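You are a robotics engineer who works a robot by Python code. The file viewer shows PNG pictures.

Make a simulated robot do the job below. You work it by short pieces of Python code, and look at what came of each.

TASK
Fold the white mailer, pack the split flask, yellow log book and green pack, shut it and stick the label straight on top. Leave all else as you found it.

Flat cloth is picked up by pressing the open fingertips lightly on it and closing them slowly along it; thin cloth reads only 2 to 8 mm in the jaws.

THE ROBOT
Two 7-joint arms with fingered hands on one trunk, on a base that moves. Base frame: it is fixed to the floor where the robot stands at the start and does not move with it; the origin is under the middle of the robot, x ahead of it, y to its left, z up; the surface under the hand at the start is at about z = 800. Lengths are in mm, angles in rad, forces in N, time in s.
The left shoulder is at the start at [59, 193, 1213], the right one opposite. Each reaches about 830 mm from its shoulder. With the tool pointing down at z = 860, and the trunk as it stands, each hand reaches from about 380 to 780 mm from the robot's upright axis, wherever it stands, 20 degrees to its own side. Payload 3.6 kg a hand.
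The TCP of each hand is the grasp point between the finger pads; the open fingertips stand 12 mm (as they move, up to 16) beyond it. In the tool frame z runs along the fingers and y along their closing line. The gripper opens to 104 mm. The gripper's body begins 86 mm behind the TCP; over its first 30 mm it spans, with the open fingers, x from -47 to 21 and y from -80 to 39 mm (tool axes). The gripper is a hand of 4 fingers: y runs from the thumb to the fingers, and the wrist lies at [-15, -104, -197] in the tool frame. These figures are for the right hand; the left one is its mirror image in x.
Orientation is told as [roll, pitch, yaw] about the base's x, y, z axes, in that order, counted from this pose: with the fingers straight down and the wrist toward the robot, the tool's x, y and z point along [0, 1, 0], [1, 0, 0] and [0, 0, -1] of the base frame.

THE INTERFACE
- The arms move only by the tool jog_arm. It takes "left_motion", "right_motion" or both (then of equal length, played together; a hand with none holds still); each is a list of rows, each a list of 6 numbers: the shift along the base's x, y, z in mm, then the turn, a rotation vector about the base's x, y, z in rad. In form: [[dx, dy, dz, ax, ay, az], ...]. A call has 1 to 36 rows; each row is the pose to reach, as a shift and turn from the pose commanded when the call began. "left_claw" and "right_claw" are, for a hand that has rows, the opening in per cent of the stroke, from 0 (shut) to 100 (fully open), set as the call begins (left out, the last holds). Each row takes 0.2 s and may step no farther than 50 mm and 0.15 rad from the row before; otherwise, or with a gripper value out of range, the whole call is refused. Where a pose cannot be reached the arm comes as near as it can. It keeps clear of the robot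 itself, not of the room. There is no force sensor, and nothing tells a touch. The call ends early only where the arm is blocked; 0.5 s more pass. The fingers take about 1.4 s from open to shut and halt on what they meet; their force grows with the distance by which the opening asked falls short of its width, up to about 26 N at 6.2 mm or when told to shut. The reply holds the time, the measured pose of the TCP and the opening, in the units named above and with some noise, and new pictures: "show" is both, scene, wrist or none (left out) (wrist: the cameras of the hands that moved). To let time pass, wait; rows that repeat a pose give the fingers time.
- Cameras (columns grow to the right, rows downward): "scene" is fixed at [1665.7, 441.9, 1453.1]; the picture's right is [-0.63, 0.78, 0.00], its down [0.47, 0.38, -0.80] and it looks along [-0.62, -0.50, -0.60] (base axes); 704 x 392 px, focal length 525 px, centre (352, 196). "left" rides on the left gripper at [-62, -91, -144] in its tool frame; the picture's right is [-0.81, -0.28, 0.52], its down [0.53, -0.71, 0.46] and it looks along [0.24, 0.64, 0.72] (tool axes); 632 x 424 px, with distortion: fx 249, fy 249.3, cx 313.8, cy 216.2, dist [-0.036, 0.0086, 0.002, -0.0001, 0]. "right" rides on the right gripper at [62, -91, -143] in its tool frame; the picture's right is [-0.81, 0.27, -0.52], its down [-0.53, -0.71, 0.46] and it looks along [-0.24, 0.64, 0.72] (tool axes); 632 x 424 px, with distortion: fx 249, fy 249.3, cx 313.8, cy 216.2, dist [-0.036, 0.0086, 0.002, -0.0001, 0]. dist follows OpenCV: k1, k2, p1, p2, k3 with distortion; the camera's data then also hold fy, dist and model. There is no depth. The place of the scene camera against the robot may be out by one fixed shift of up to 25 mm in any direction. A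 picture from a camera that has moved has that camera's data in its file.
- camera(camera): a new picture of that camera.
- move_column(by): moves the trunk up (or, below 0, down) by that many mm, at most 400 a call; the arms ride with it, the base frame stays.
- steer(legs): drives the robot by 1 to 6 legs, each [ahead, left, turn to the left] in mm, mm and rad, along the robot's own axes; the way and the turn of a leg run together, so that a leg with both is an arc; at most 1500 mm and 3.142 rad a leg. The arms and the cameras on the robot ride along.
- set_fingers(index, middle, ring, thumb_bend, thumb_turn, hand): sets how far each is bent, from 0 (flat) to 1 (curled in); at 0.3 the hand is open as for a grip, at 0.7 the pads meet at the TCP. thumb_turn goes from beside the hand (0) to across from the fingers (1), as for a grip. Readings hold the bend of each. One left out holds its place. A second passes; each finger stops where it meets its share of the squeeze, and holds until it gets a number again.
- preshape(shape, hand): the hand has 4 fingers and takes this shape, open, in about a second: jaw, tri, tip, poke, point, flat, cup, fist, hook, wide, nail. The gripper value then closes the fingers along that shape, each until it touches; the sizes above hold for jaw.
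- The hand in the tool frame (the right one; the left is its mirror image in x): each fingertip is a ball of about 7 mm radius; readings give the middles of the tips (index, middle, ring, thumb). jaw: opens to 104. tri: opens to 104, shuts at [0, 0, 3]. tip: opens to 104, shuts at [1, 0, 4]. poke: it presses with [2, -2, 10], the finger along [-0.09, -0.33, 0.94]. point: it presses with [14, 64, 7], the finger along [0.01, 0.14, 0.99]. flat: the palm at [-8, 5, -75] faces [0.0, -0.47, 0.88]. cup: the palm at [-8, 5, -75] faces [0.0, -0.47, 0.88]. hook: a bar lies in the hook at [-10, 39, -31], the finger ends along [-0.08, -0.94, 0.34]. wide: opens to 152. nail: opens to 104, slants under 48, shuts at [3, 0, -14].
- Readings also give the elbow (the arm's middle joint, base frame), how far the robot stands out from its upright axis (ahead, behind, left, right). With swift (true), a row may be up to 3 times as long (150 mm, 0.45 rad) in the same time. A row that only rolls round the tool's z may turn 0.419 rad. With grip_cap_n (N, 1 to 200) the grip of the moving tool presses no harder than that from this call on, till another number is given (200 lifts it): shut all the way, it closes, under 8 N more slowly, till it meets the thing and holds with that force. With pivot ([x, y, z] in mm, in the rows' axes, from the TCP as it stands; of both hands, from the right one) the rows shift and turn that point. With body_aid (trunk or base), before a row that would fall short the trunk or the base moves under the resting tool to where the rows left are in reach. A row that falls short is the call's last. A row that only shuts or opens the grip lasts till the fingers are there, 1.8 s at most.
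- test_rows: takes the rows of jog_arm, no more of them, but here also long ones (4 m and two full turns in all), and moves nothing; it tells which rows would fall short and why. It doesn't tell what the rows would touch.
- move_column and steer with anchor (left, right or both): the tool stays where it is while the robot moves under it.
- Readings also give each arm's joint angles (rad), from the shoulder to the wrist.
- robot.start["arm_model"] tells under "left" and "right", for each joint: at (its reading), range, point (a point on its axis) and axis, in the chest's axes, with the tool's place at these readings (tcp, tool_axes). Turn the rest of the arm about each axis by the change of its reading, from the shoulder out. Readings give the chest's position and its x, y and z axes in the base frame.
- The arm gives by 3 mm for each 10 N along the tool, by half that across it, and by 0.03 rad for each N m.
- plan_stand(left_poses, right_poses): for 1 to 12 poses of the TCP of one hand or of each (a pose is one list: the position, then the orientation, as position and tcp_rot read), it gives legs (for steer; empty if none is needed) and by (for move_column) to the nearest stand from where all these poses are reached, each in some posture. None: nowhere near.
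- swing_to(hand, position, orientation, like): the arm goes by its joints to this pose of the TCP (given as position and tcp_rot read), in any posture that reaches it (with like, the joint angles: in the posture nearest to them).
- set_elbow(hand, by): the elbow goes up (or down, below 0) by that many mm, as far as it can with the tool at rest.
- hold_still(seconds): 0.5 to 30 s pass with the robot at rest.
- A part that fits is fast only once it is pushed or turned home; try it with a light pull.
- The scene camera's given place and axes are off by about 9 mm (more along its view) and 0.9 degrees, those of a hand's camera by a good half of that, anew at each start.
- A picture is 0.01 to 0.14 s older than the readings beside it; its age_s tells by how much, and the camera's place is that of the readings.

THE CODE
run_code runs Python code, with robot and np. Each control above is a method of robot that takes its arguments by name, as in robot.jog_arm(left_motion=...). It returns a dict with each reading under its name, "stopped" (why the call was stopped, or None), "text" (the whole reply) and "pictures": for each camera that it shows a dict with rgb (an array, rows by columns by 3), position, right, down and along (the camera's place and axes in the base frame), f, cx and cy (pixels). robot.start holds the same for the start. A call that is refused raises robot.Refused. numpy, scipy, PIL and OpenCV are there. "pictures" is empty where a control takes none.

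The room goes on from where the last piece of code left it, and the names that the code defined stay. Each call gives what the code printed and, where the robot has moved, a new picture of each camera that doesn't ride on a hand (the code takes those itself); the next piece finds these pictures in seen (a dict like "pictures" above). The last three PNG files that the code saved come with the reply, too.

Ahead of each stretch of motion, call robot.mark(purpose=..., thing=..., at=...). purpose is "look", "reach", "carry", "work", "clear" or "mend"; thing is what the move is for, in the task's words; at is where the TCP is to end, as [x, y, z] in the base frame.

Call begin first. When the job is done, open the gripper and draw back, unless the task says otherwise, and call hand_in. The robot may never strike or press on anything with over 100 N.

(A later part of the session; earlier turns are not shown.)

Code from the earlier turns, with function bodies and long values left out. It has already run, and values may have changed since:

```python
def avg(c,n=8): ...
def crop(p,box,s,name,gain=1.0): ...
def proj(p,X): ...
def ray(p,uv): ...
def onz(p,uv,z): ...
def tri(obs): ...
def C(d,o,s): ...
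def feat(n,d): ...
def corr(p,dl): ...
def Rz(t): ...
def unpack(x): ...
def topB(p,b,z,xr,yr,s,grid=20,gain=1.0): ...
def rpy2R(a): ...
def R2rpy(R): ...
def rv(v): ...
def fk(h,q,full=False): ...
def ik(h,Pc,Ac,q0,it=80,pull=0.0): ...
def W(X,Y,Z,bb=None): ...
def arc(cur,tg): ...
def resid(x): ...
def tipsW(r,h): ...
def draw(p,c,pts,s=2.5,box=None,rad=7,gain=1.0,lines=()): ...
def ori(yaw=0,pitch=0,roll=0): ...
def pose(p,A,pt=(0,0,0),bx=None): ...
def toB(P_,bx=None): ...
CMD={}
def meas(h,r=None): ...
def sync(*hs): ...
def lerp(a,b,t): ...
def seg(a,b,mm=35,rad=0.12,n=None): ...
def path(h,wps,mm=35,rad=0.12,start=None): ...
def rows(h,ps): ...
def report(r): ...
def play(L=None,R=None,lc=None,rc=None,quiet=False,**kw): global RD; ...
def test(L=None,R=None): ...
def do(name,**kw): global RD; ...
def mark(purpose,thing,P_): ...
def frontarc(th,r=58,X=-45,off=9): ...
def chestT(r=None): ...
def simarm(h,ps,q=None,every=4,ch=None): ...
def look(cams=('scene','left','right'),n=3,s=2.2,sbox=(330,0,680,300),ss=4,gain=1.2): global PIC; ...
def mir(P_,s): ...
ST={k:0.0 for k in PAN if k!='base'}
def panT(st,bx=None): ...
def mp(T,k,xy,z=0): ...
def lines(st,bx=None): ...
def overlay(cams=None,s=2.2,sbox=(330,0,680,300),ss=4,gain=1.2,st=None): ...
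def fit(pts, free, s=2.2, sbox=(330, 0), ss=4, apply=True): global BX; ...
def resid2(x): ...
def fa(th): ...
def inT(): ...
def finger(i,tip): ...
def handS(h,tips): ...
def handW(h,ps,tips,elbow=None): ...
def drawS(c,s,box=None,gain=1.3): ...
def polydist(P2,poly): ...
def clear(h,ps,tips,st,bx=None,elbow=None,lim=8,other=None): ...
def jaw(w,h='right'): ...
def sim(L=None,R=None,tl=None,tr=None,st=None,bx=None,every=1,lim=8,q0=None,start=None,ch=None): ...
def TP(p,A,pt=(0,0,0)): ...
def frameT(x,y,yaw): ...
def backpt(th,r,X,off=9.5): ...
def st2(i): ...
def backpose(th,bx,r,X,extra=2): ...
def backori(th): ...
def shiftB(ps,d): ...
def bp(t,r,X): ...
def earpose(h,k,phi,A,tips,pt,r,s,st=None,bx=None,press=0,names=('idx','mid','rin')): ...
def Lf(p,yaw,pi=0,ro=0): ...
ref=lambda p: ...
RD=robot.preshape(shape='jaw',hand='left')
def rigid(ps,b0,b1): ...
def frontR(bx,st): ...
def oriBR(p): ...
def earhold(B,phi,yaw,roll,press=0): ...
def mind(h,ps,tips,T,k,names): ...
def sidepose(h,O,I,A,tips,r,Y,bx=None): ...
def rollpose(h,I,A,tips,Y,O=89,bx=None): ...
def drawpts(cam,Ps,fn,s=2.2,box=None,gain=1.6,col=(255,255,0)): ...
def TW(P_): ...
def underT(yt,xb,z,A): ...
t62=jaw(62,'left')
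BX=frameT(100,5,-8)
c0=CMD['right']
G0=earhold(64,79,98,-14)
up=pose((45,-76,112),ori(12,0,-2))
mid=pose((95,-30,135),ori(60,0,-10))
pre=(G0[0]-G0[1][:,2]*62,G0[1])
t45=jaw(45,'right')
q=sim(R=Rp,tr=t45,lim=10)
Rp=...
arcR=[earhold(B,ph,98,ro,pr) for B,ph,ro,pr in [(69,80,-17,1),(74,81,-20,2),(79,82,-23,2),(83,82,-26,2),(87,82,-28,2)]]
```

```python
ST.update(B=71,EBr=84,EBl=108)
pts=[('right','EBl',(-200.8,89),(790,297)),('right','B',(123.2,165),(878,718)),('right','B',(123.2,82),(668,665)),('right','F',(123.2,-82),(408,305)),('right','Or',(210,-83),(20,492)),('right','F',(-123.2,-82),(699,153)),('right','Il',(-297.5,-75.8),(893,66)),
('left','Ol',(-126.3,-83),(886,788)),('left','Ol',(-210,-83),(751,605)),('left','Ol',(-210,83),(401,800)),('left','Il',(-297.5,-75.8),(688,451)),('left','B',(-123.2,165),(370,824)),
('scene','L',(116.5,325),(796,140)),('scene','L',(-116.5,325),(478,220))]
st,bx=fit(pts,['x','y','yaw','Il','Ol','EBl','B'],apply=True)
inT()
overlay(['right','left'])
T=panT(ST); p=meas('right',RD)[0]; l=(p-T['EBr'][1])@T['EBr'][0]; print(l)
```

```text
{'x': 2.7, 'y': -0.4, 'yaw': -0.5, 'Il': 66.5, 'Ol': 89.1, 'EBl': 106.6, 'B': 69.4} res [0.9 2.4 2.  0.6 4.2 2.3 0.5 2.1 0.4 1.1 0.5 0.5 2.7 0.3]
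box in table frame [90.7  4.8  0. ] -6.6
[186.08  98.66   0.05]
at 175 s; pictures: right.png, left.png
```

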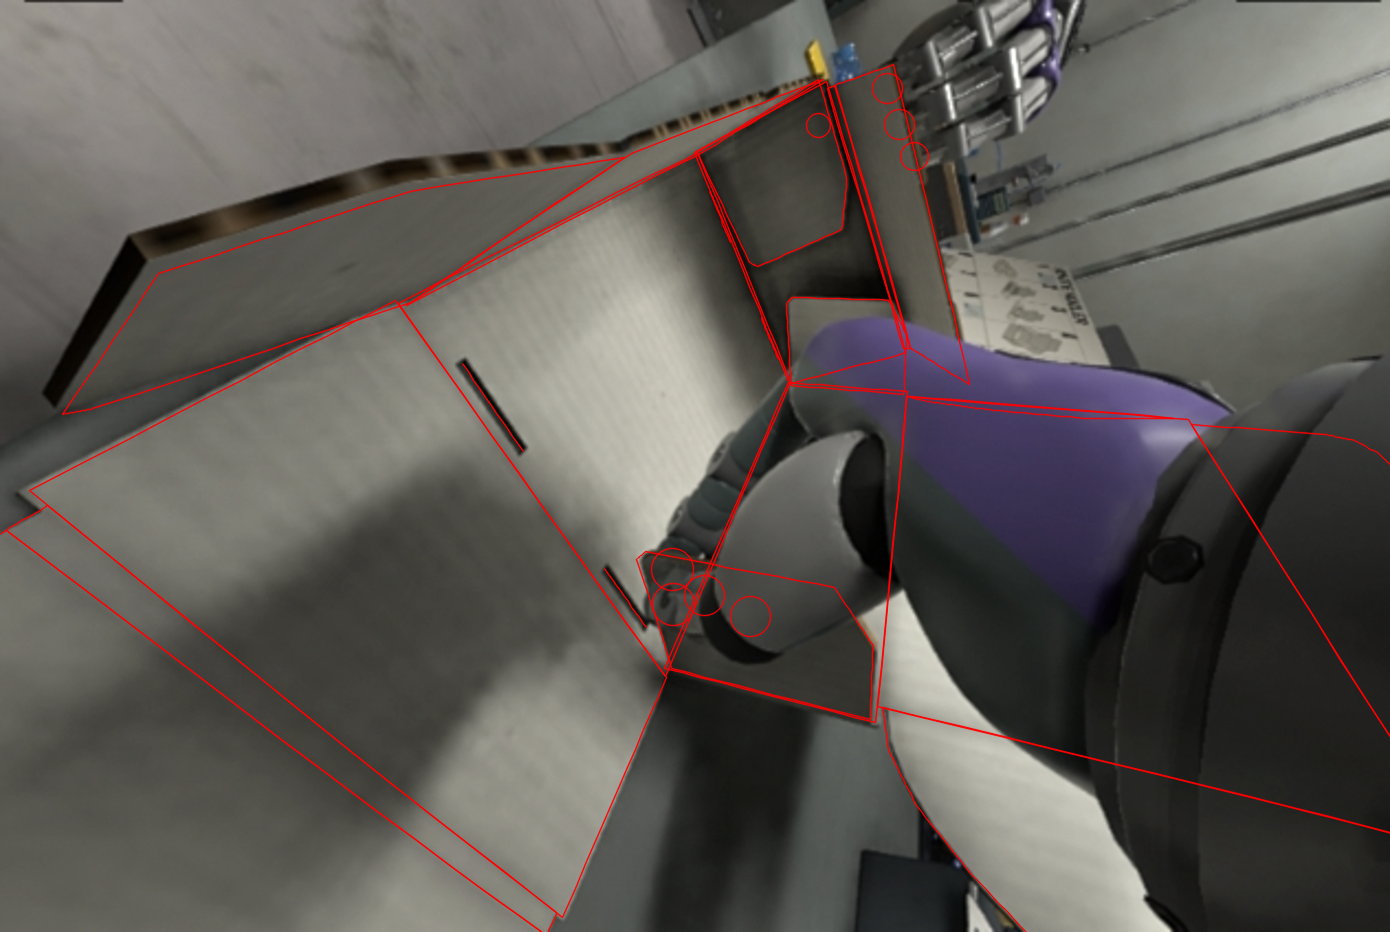

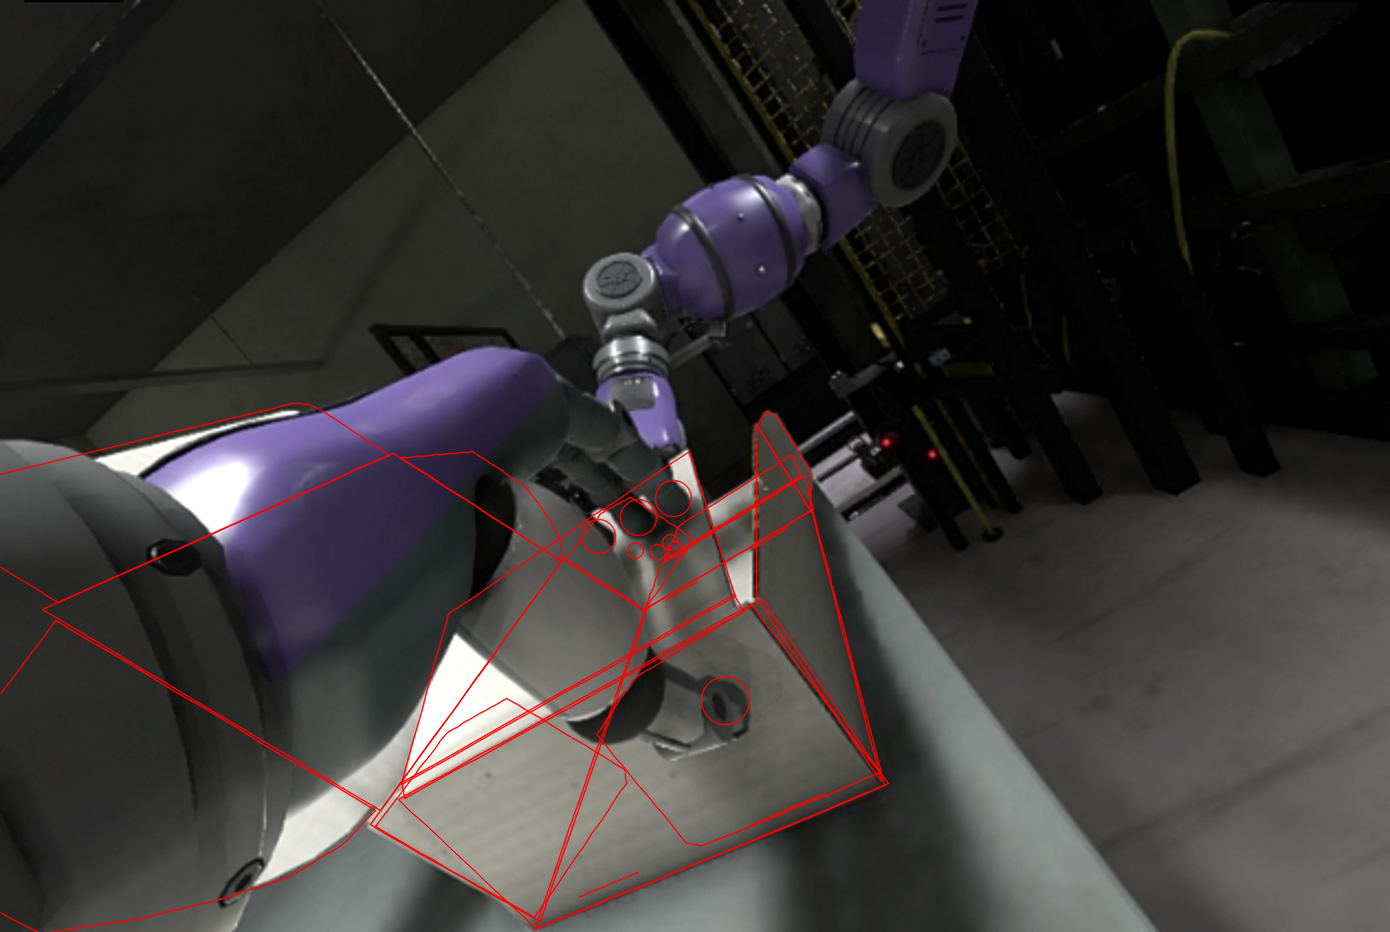

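```python
stn=dict(ST); gr=(186.1,98.7)
Bs=[73,77,81,84.5,88]
arcR=[earhold(B,85,98,ro,pr) for B,ro,pr in zip(Bs,[-29,-30,-31,-32,-33],[1,2,2.5,2.5,2.5])]
print(toB(CMD['right'][0]).round(1),[toB(p[0]).round(1) for p in arcR])
sim(R=arcR,tr=jaw(0,'right'),st=lambda i:{**ST,'B':Bs[i],'EBr':85},lim=14)
test(R=arcR)
```

```text
[128.2  29.   39. ] [array([128.6,  27. ,  34.5]), array([128.6,  24.7,  29.6]), array([128.6,  22.7,  25. ]), array([128.6,  21.2,  21.4]), array([128.6,  20. ,  17.6])]
0  R q4=1.5 q6=-1.1 {EBr: idx6:-2i}
1  R q4=1.5 q6=-1.1 {base: idx6:13i, EBr: idx6:-2i, Or: idx6:14i}
2  R q4=1.5 q6=-1.1 {base: idx6:9i, EBr: idx6:-2i, Or: idx6:9i, table: idx6:11}
3  R q4=1.5 q6=-1.1 {base: idx6:5i, EBr: idx6:-2i, Or: idx6:5i, table: idx6:7}
4  R q4=1.5 q6=-1.0 {base: idx6:1i, EBr: idx6:-2i, Or: idx6:2i, table: idx6:4}
test: every row is in reach
right fingertips at the last pose, as now bent (base frame): [[572.0, 163.0, 813.0], [568.0, 149.0, 820.0], [565.0, 139.0, 832.0], [560.0, 163.0, 816.0]]
at 175 s; pictures: scene
```

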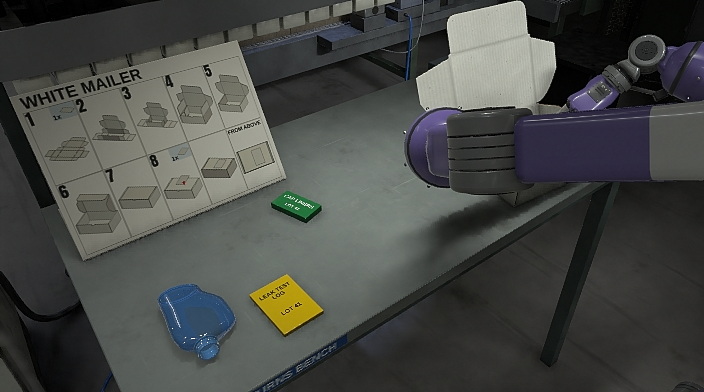

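```python
mark('work','white mailer back wall',arcR[-1])
play(R=arcR)
ST.update(B=86,EBr=85,EBl=90)
look(); overlay(['right','left'])
```

```text
left tcp [-114.5  -64.8   95.6] err [-0.5 -2.8  1.1] [ 1. -4.  2.] w 62.4 bend [0.46, 0.46, 0.46, 0.46, 0.99] elbow [-429. -280.  331.]
   tips [[-81.7, -69.5, 115.3], [-81.8, -53.0, 116.1], [-84.2, -36.5, 119.4], [-143.8, -66.0, 70.4]] q [ 1.72  0.65 -1.88  1.28 -0.04  0.91  1.13]
right tcp [127.2  18.3  20.5] err [-1.5 -1.6  2.9] [ 8. -2. 11.] w 0.0 bend [0.71, 0.71, 0.71, 0.7, 1.0] elbow [ 327. -341.  190.]
   tips [[122.5, 14.5, 15.0], [122.2, 29.6, 24.3], [121.6, 40.6, 35.0], [133.5, 20.2, 19.5]] q [ 0.78  0.7  -0.37  1.52  1.37 -1.04 -1.71]
t 176.8 stopped None chest [ -41. -511.  423.] {"right joints allow a turn about the tool's z of": [1.745, -3.491]}
at 177 s; pictures: scene, scene.png, right.png, left.png
```

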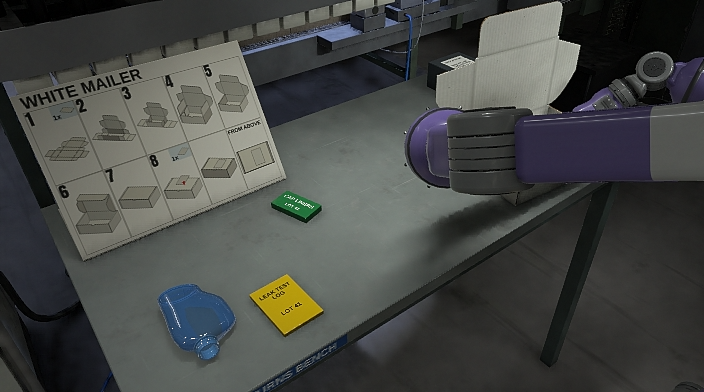

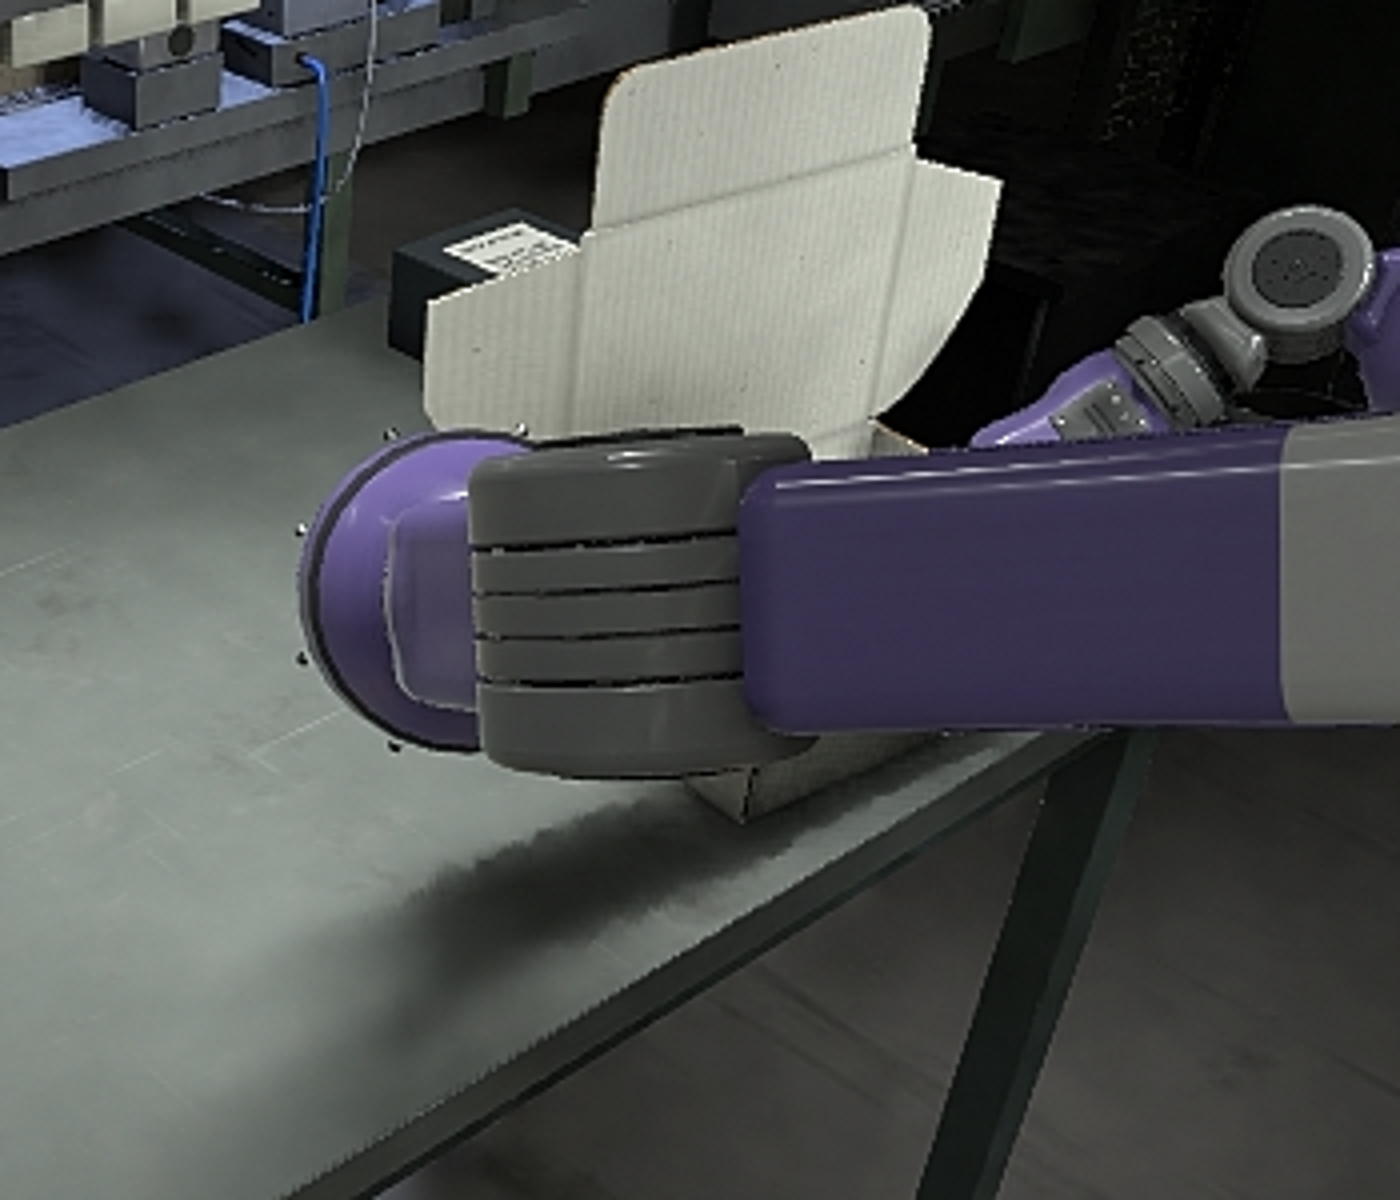

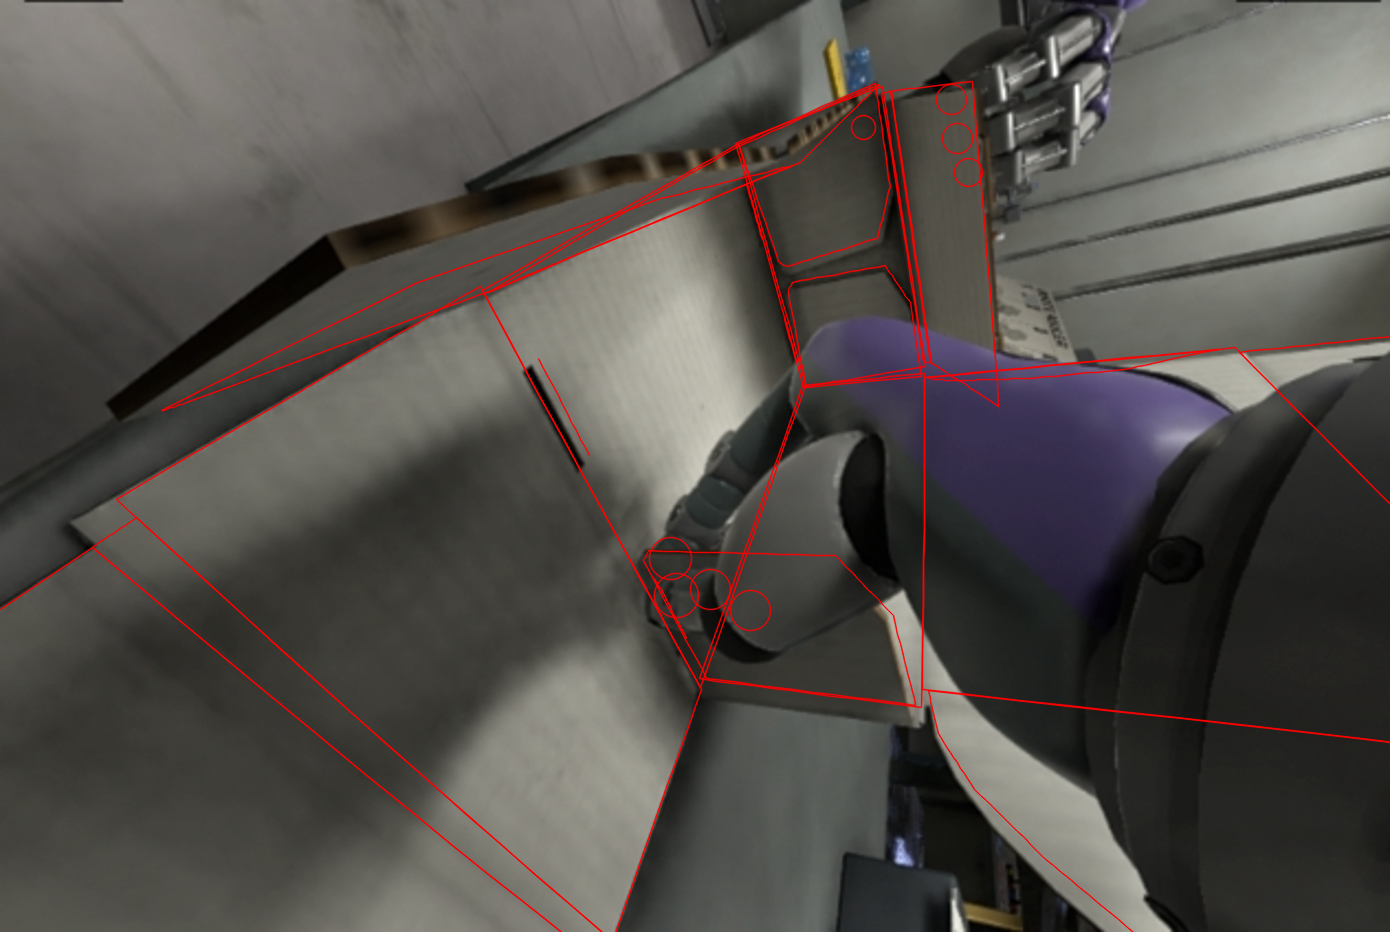

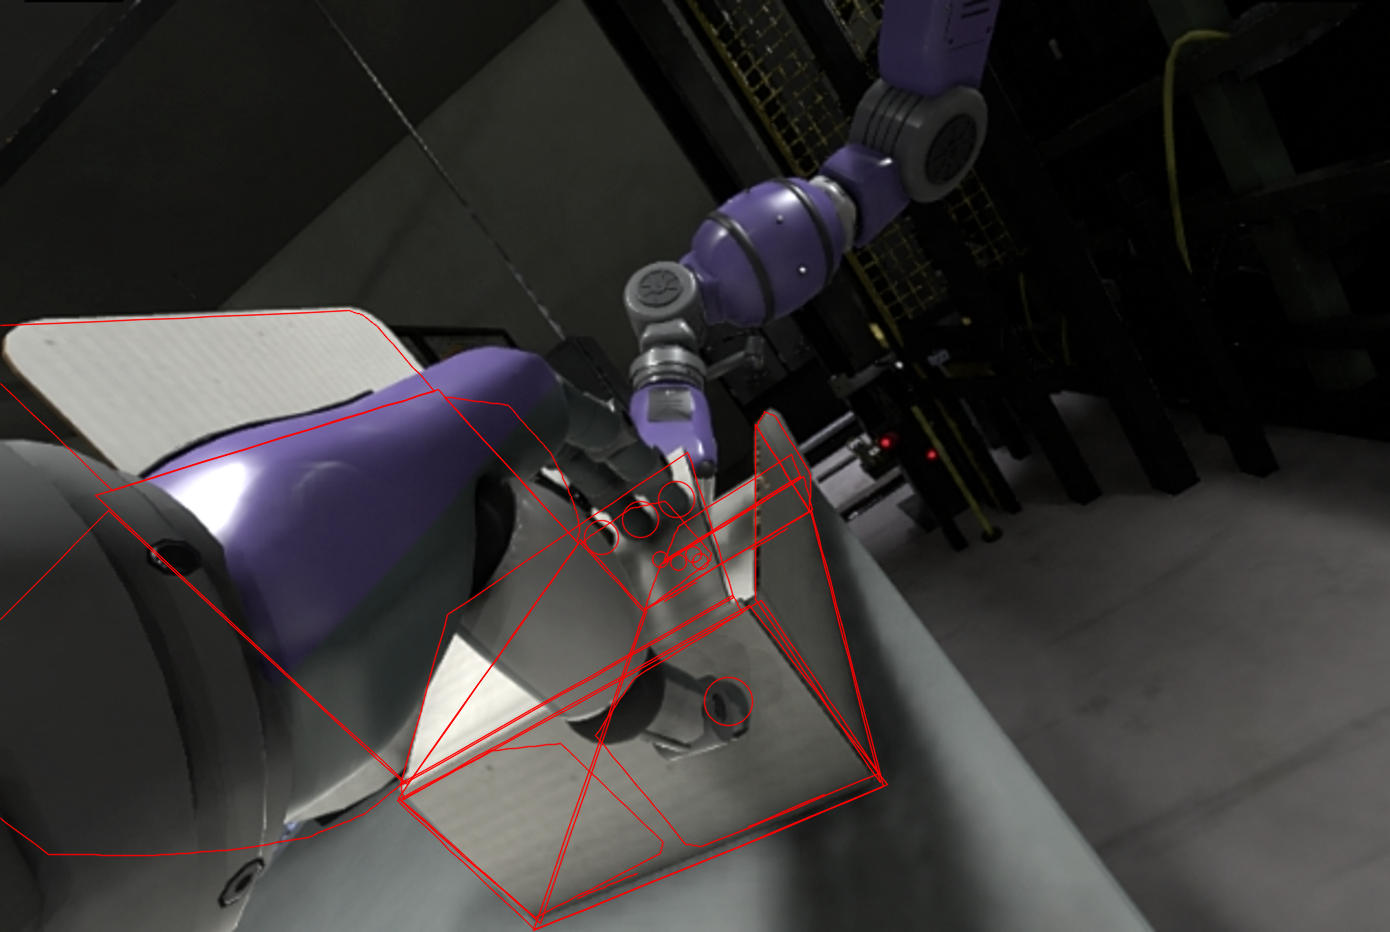

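```python
pts=[('right','B',(123.2,165),(922,722)),('right','B',(123.2,82),(698,692)),('right','Or',(210,-83),(70,521)),('right','F',(-123.2,-82),(737,146)),('right','Il',(-297.5,-75.8),(972,82)),('right','base',(119.7,-60),(527,369)),('right','base',(119.7,-27),(582,466)),
('left','Ol',(-126.3,-83),(878,779)),('left','Ol',(-210,-83),(750,602)),('left','Ol',(-210,83),(404,793)),('left','Il',(-297.5,-75.8),(685,449)),('left','Ol',(-126.3,83),(538,917)),
('scene','L',(116.5,325),(913,148)),('scene','L',(-116.5,325),(583,235)),('scene','Ol',(-126.3,-83),(745,820))]
st,bx=fit(pts,['x','y','yaw','Il','Ol','B'],apply=True)
inT()
KR2=[(78,35,-58),(92,26,-55),(106,16,-52),(120,5,-50),(131,-4,-50)]
LR2=[]
for I,pi_,Y in KR2:
    ps,d=rollpose('left',I,ori(-89,pi_,0),t62,Y,O=90); LR2.append(ps); print(I,toB(ps[0]).round(1),d)
print(toB(CMD['left'][0]).round(1),(Rz(BX[3]).T@CMD['left'][1]).round(2))
sim(L=LR2,tl=t62,st=lambda i:{**ST,'Il':KR2[i][0]},lim=12)
S,N=handS('left',t62); print([(n,s.round(0).tolist()) for n,s in zip(N,S)])
```

```text
{'x': 5.6, 'y': 0.4, 'yaw': -0.3, 'Il': 67.3, 'Ol': 87.8, 'B': 86.4} res [0.3 1.5 0.6 2.4 1.2 1.3 0.8 3.  1.3 0.9 1.  0.7 1.2 0.5 0.3]
box in table frame [96.3  4.6  0. ] -6.8
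78 [-107.5  -58.    92. ] (np.float64(-0.3599399235120717), 'idx6', np.float64(268.6964654989158))
92 [-103.1  -55.    84.5] (np.float64(-0.2701517557558286), 'mid6', np.float64(271.27582007346183))
106 [-99.6 -52.   75.5] (np.float64(-0.34069630583052013), 'mid6', np.float64(275.99906556986787))
120 [-97.2 -50.   64.5] (np.float64(-0.3798093738186583), 'mid6', np.float64(282.9255508156049))
131 [-96.3 -50.   53.5] (np.float64(-0.35961410192753784), 'mid6', np.float64(290.69271930835185))
[-119.3  -63.    94.5] [[-0.03  0.8   0.6 ]
 [ 1.    0.03  0.02]
 [-0.    0.6  -0.8 ]]
0  L q4=1.2 q6=0.9 {EFl: th6:3o, Ol: th6:-2o, Il: idx6:-3o}
1  L q4=1.3 q6=0.8 {EFl: th6:2o, Ol: th6:-2o, Il: idx6:-2o}
2  L q4=1.3 q6=0.7 {EFl: th5:2o, Ol: th5:-2o, Il: mid6:-2o}
3  L q4=1.3 q6=0.6 {EFl: th5:2o, Ol: th5:-2o, Il: mid6:-1o}
4  L q4=1.3 q6=0.6 {EFl: th5:2o, Ol: th3:-2o, Il: mid6:-1o}
[('idx0', [-11.0, 30.0, -66.0, 9.0]), ('idx1', [-10.0, 38.0, -49.0, 9.0]), ('idx2', [-9.0, 45.0, -31.0, 9.0]), ('idx3', [-8.0, 45.0, -20.0, 8.0]), ('idx4', [-7.0, 44.0, -9.0, 8.0]), ('idx5', [-7.0, 41.0, -2.0, 8.0]), ('idx6', [-6.0, 38.0, 6.0, 8.0]), ('mid0', [10.0, 33.0, -68.0, 9.0]), ('mid1', [10.0, 44.0, -50.0, 9.0]), ('mid2', [11.0, 54.0, -32.0, 9.0]), ('mid3', [11.0, 52.0, -20.0, 8.0]), ('mid4', [11.0, 49.0, -7.0, 8.0]), ('mid5', [11.0, 44.0, -1.0, 8.0]), ('mid6', [11.0, 38.0, 6.0, 8.0]), ('ring0', [30.0, 28.0, -68.0, 9.0]), ('ring1', [29.0, 39.0, -51.0, 9.0]), ('ring2', [28.0, 50.0, -35.0, 9.0]), ('ring3', [28.0, 49.0, -23.0, 8.0]), ('ring4', [28.0, 48.0, -12.0, 8.0]), ('ring5', [27.0, 44.0, -5.0, 8.0]), ('ring6', [27.0, 39.0, 2.0, 8.0]), ('th0', [-7.0, -32.0, -79.0, 14.0]), ('th1', [-6.0, -39.0, -61.0, 15.0]), ('th2', [-5.0, -43.0, -44.0, 12.0]), ('th3', [-3.0, -44.0, -29.0, 10.0]), ('th4', [-2.0, -43.0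, -14.0, 10.0]), ('th5', [-0.0, -39.0, 5.0, 8.0]), ('th6', [0.0, -39.0, 9.0, 7.0]), ('palm', [-8.0, 22.0, -76.0, 13.0]), ('palm', [-8.0, 2.0, -89.0, 14.0]), ('palm', [-8.0, -18.0, -100.0, 16.0]), ('palm', [-2.0, -36.0, -112.0, 19.0]), ('palm', [12.0, 22.0, -76.0, 13.0]), ('palm', [12.0, 2.0, -89.0, 14.0]), ('palm', [12.0, -18.0, -100.0, 16.0]), ('palm', [12.0, -36.0, -112.0, 19.0]), ('palm', [33.0, 22.0, -76.0, 13.0]), ('palm', [33.0, 2.0, -89.0, 14.0]), ('palm', [33.0, -18.0, -100.0, 16.0]), ('palm', [27.0, -36.0, -112.0, 19.0]), ('flange', [15.0, -58.0, -135.0, 36.0]), ('flange', [15.0, -78.0, -162.0, 34.0]), ('wrist', [15.0, -104.0, -197.0, 45.0]), ('cam', [-62.0, -91.0, -143.0, 14.0]), ('cam', [-66.0, -100.0, -158.0, 20.0]), ('cam', [-35.0, -80.0, -148.0, 12.0])]
at 177 s; pictures: none, as the robot has not moved
```

```python
ex=Rz(BX[3])[:,0]
W=[(p+ex*o,A) for (p,A),o in zip(LR2,[-7,-5,-3,-2,-1])]
Lp=path('left',W,mm=11,rad=0.1)
print(len(Lp)); mark('work','white mailer left side wall',Lp[-1])
play(L=Lp)
ST.update(Il=125,Ol=90)
look(); overlay(['right','left'])
```

```text
9
left tcp [-98.2 -50.4  53.1] err [-0.9 -0.4 -0.4] [ 2. -1. -0.] w 63.2 bend [0.46, 0.45, 0.46, 0.46, 0.99] elbow [-334. -218.  432.]
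   tips [[-60.6, -55.4, 46.4], [-59.9, -38.6, 46.3], [-59.7, -22.3, 50.6], [-136.9, -51.5, 53.5]] q [ 2.11  0.26 -2.35  1.35 -0.48  0.58  1.82]
right tcp [121.7  18.6  18.2] err [-1.3 -1.5  0.6] [ 4. -0. 10.] w 0.0 bend [0.71, 0.71, 0.71, 0.7, 1.0] elbow [ 323. -339.  196.]
   tips [[117.0, 14.7, 12.7], [116.3, 32.5, 22.5], [115.6, 41.0, 32.3], [128.3, 22.1, 17.2]] q [ 0.78  0.69 -0.37  1.51  1.37 -1.04 -1.71]
t 179.1 stopped None chest [ -44. -512.  423.] {"left joints allow a turn about the tool's z of": [1.222, -0.349]}
at 179 s; pictures: scene, scene.png, right.png, left.png
```

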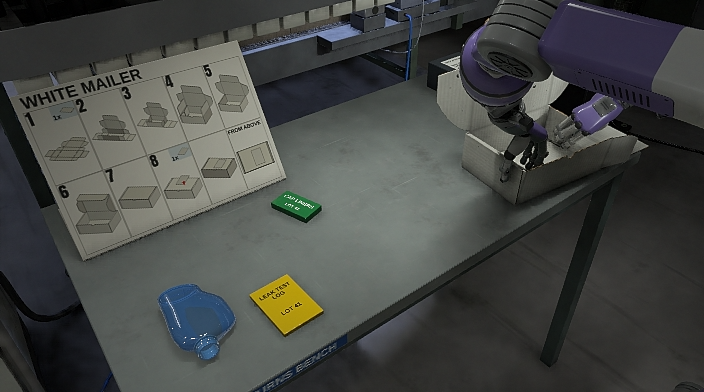

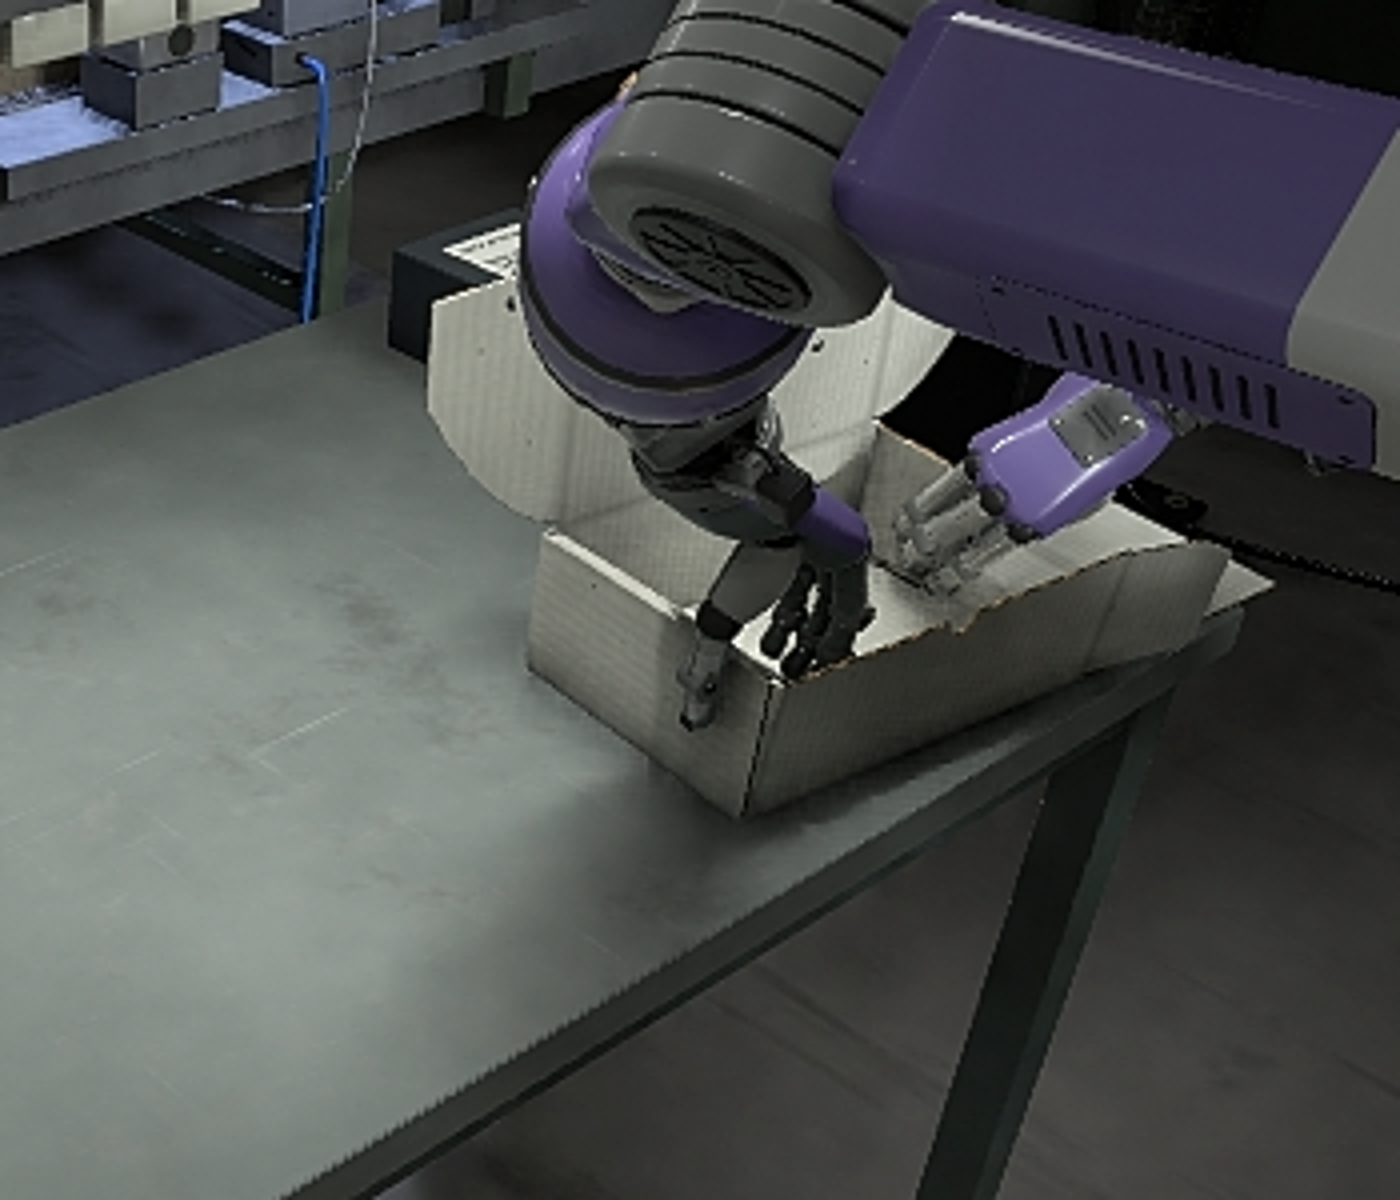

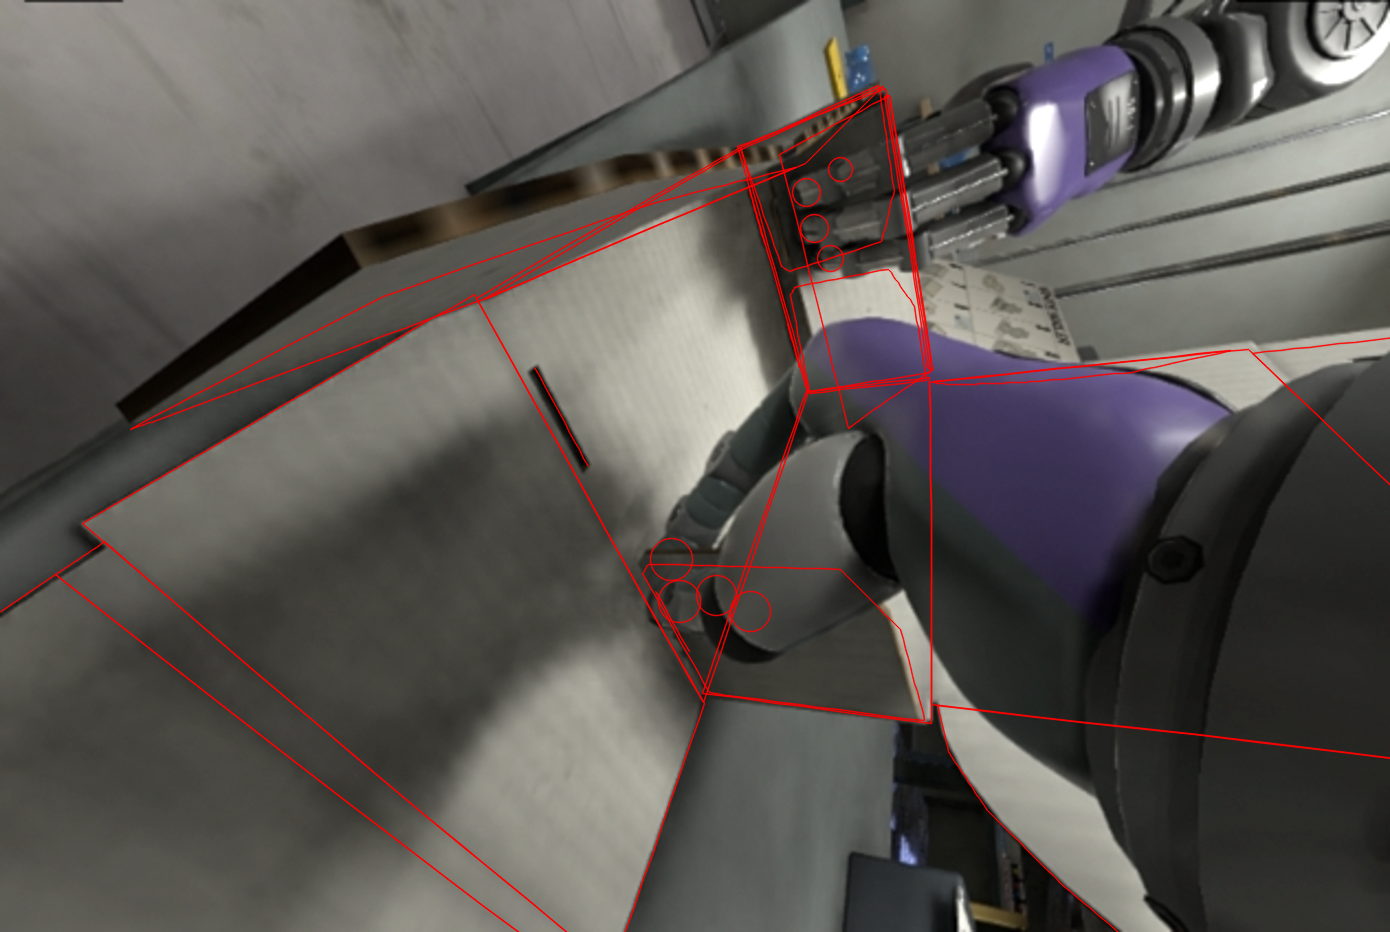

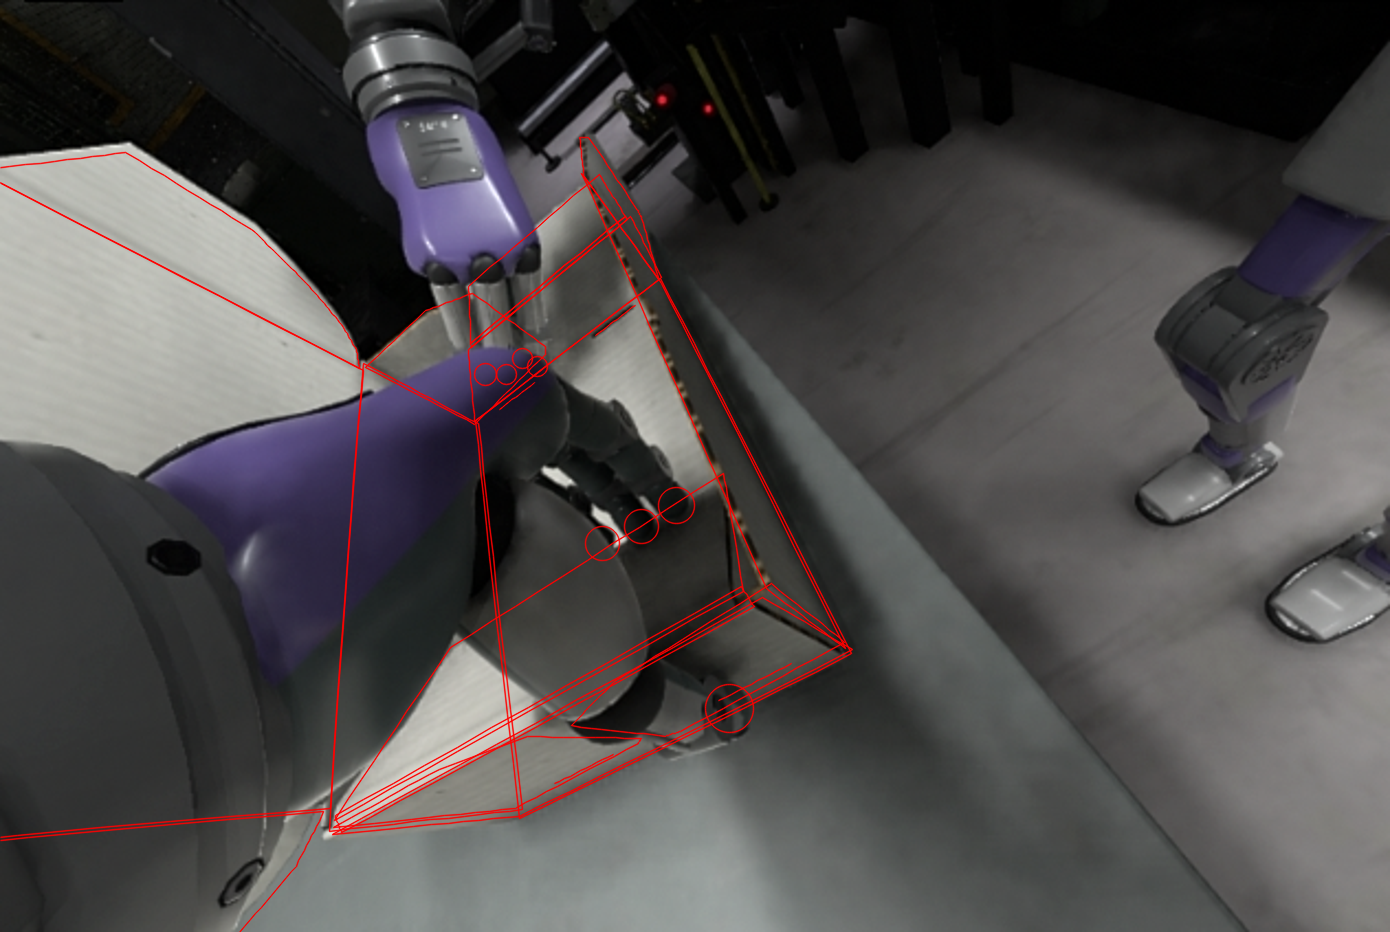

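```python
mark('work','white mailer left inner wall',CMD['left'])
do('set_fingers',index=0.92,middle=0.92,ring=0.92,hand='left')
print(RD['text'][:600])
ST.update(Il=170)
look(); overlay(['right','left'])
```

```text
left tcp [-96.9 -52.1  54. ] err [ 0.4 -2.1  0.5] [ 2.  1. -2.] w 33.2 bend [0.72, 0.55, 0.76, 0.49, 1.0] elbow [-332. -214.  430.]
   tips [[-90.9, -60.7, 54.9], [-71.0, -40.3, 48.3], [-97.2, -26.6, 67.2], [-137.6, -52.2, 53.5]] q [ 2.11  0.26 -2.35  1.35 -0.48  0.58  1.81]
right tcp [121.7  18.4  18.4] err [-1.2 -1.7  0.8] [ 4. -0. 10.] w 0.0 bend [0.71, 0.71, 0.71, 0.7, 1.0] elbow [ 323. -339.  196.]
   tips [[117.1, 14.6, 12.9], [115.9, 29.2, 20.8], [115.1, 41.3, 34.1], [128.1, 20.4, 16.5]] q [ 0.77  0.69 -0.37  1.52  1.37 -1.04 -1.71]
t 180.4 stopped None chest [ -44. -512.  423.] {}
time: 180.4
left_position: [797.3, 148.8, 854.0]
left_tcp_rot: [0.002, 0.071, 2.79]
left_gripper_width: 33.2
left_shape: fingers
left_bend: [0.72, 0.55, 0.76, 0.49, 1.0]
left_fingertips: [[-8.6, 5.8, -1.3], [11.4, 26.4, 3.9], [25.6, -0.8, -13.1], [0.6, -40.5, 3.4]]
left_joint angles: [2.11, 0.262, -2.346, 1.353, -0.48, 0.578, 1.813]
left_elbow: [1074.9, 215.2, 1229.6]
right_position: [567.9, 161.4, 818.4]
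right_tcp_rot: [-0.58, 0.001, -0.213]
right_gripper_width: 0.0
right_shape: jaw
right_bend: [0.71, 0.71, 0.71, 0.7, 1.0]
right_fingertips: [[5.6, 5.2, 2.9], [-11.0, 4.1, 4.3], [-28.4, 3.0, -0
at 180 s; pictures: scene, scene.png, right.png, left.png
```

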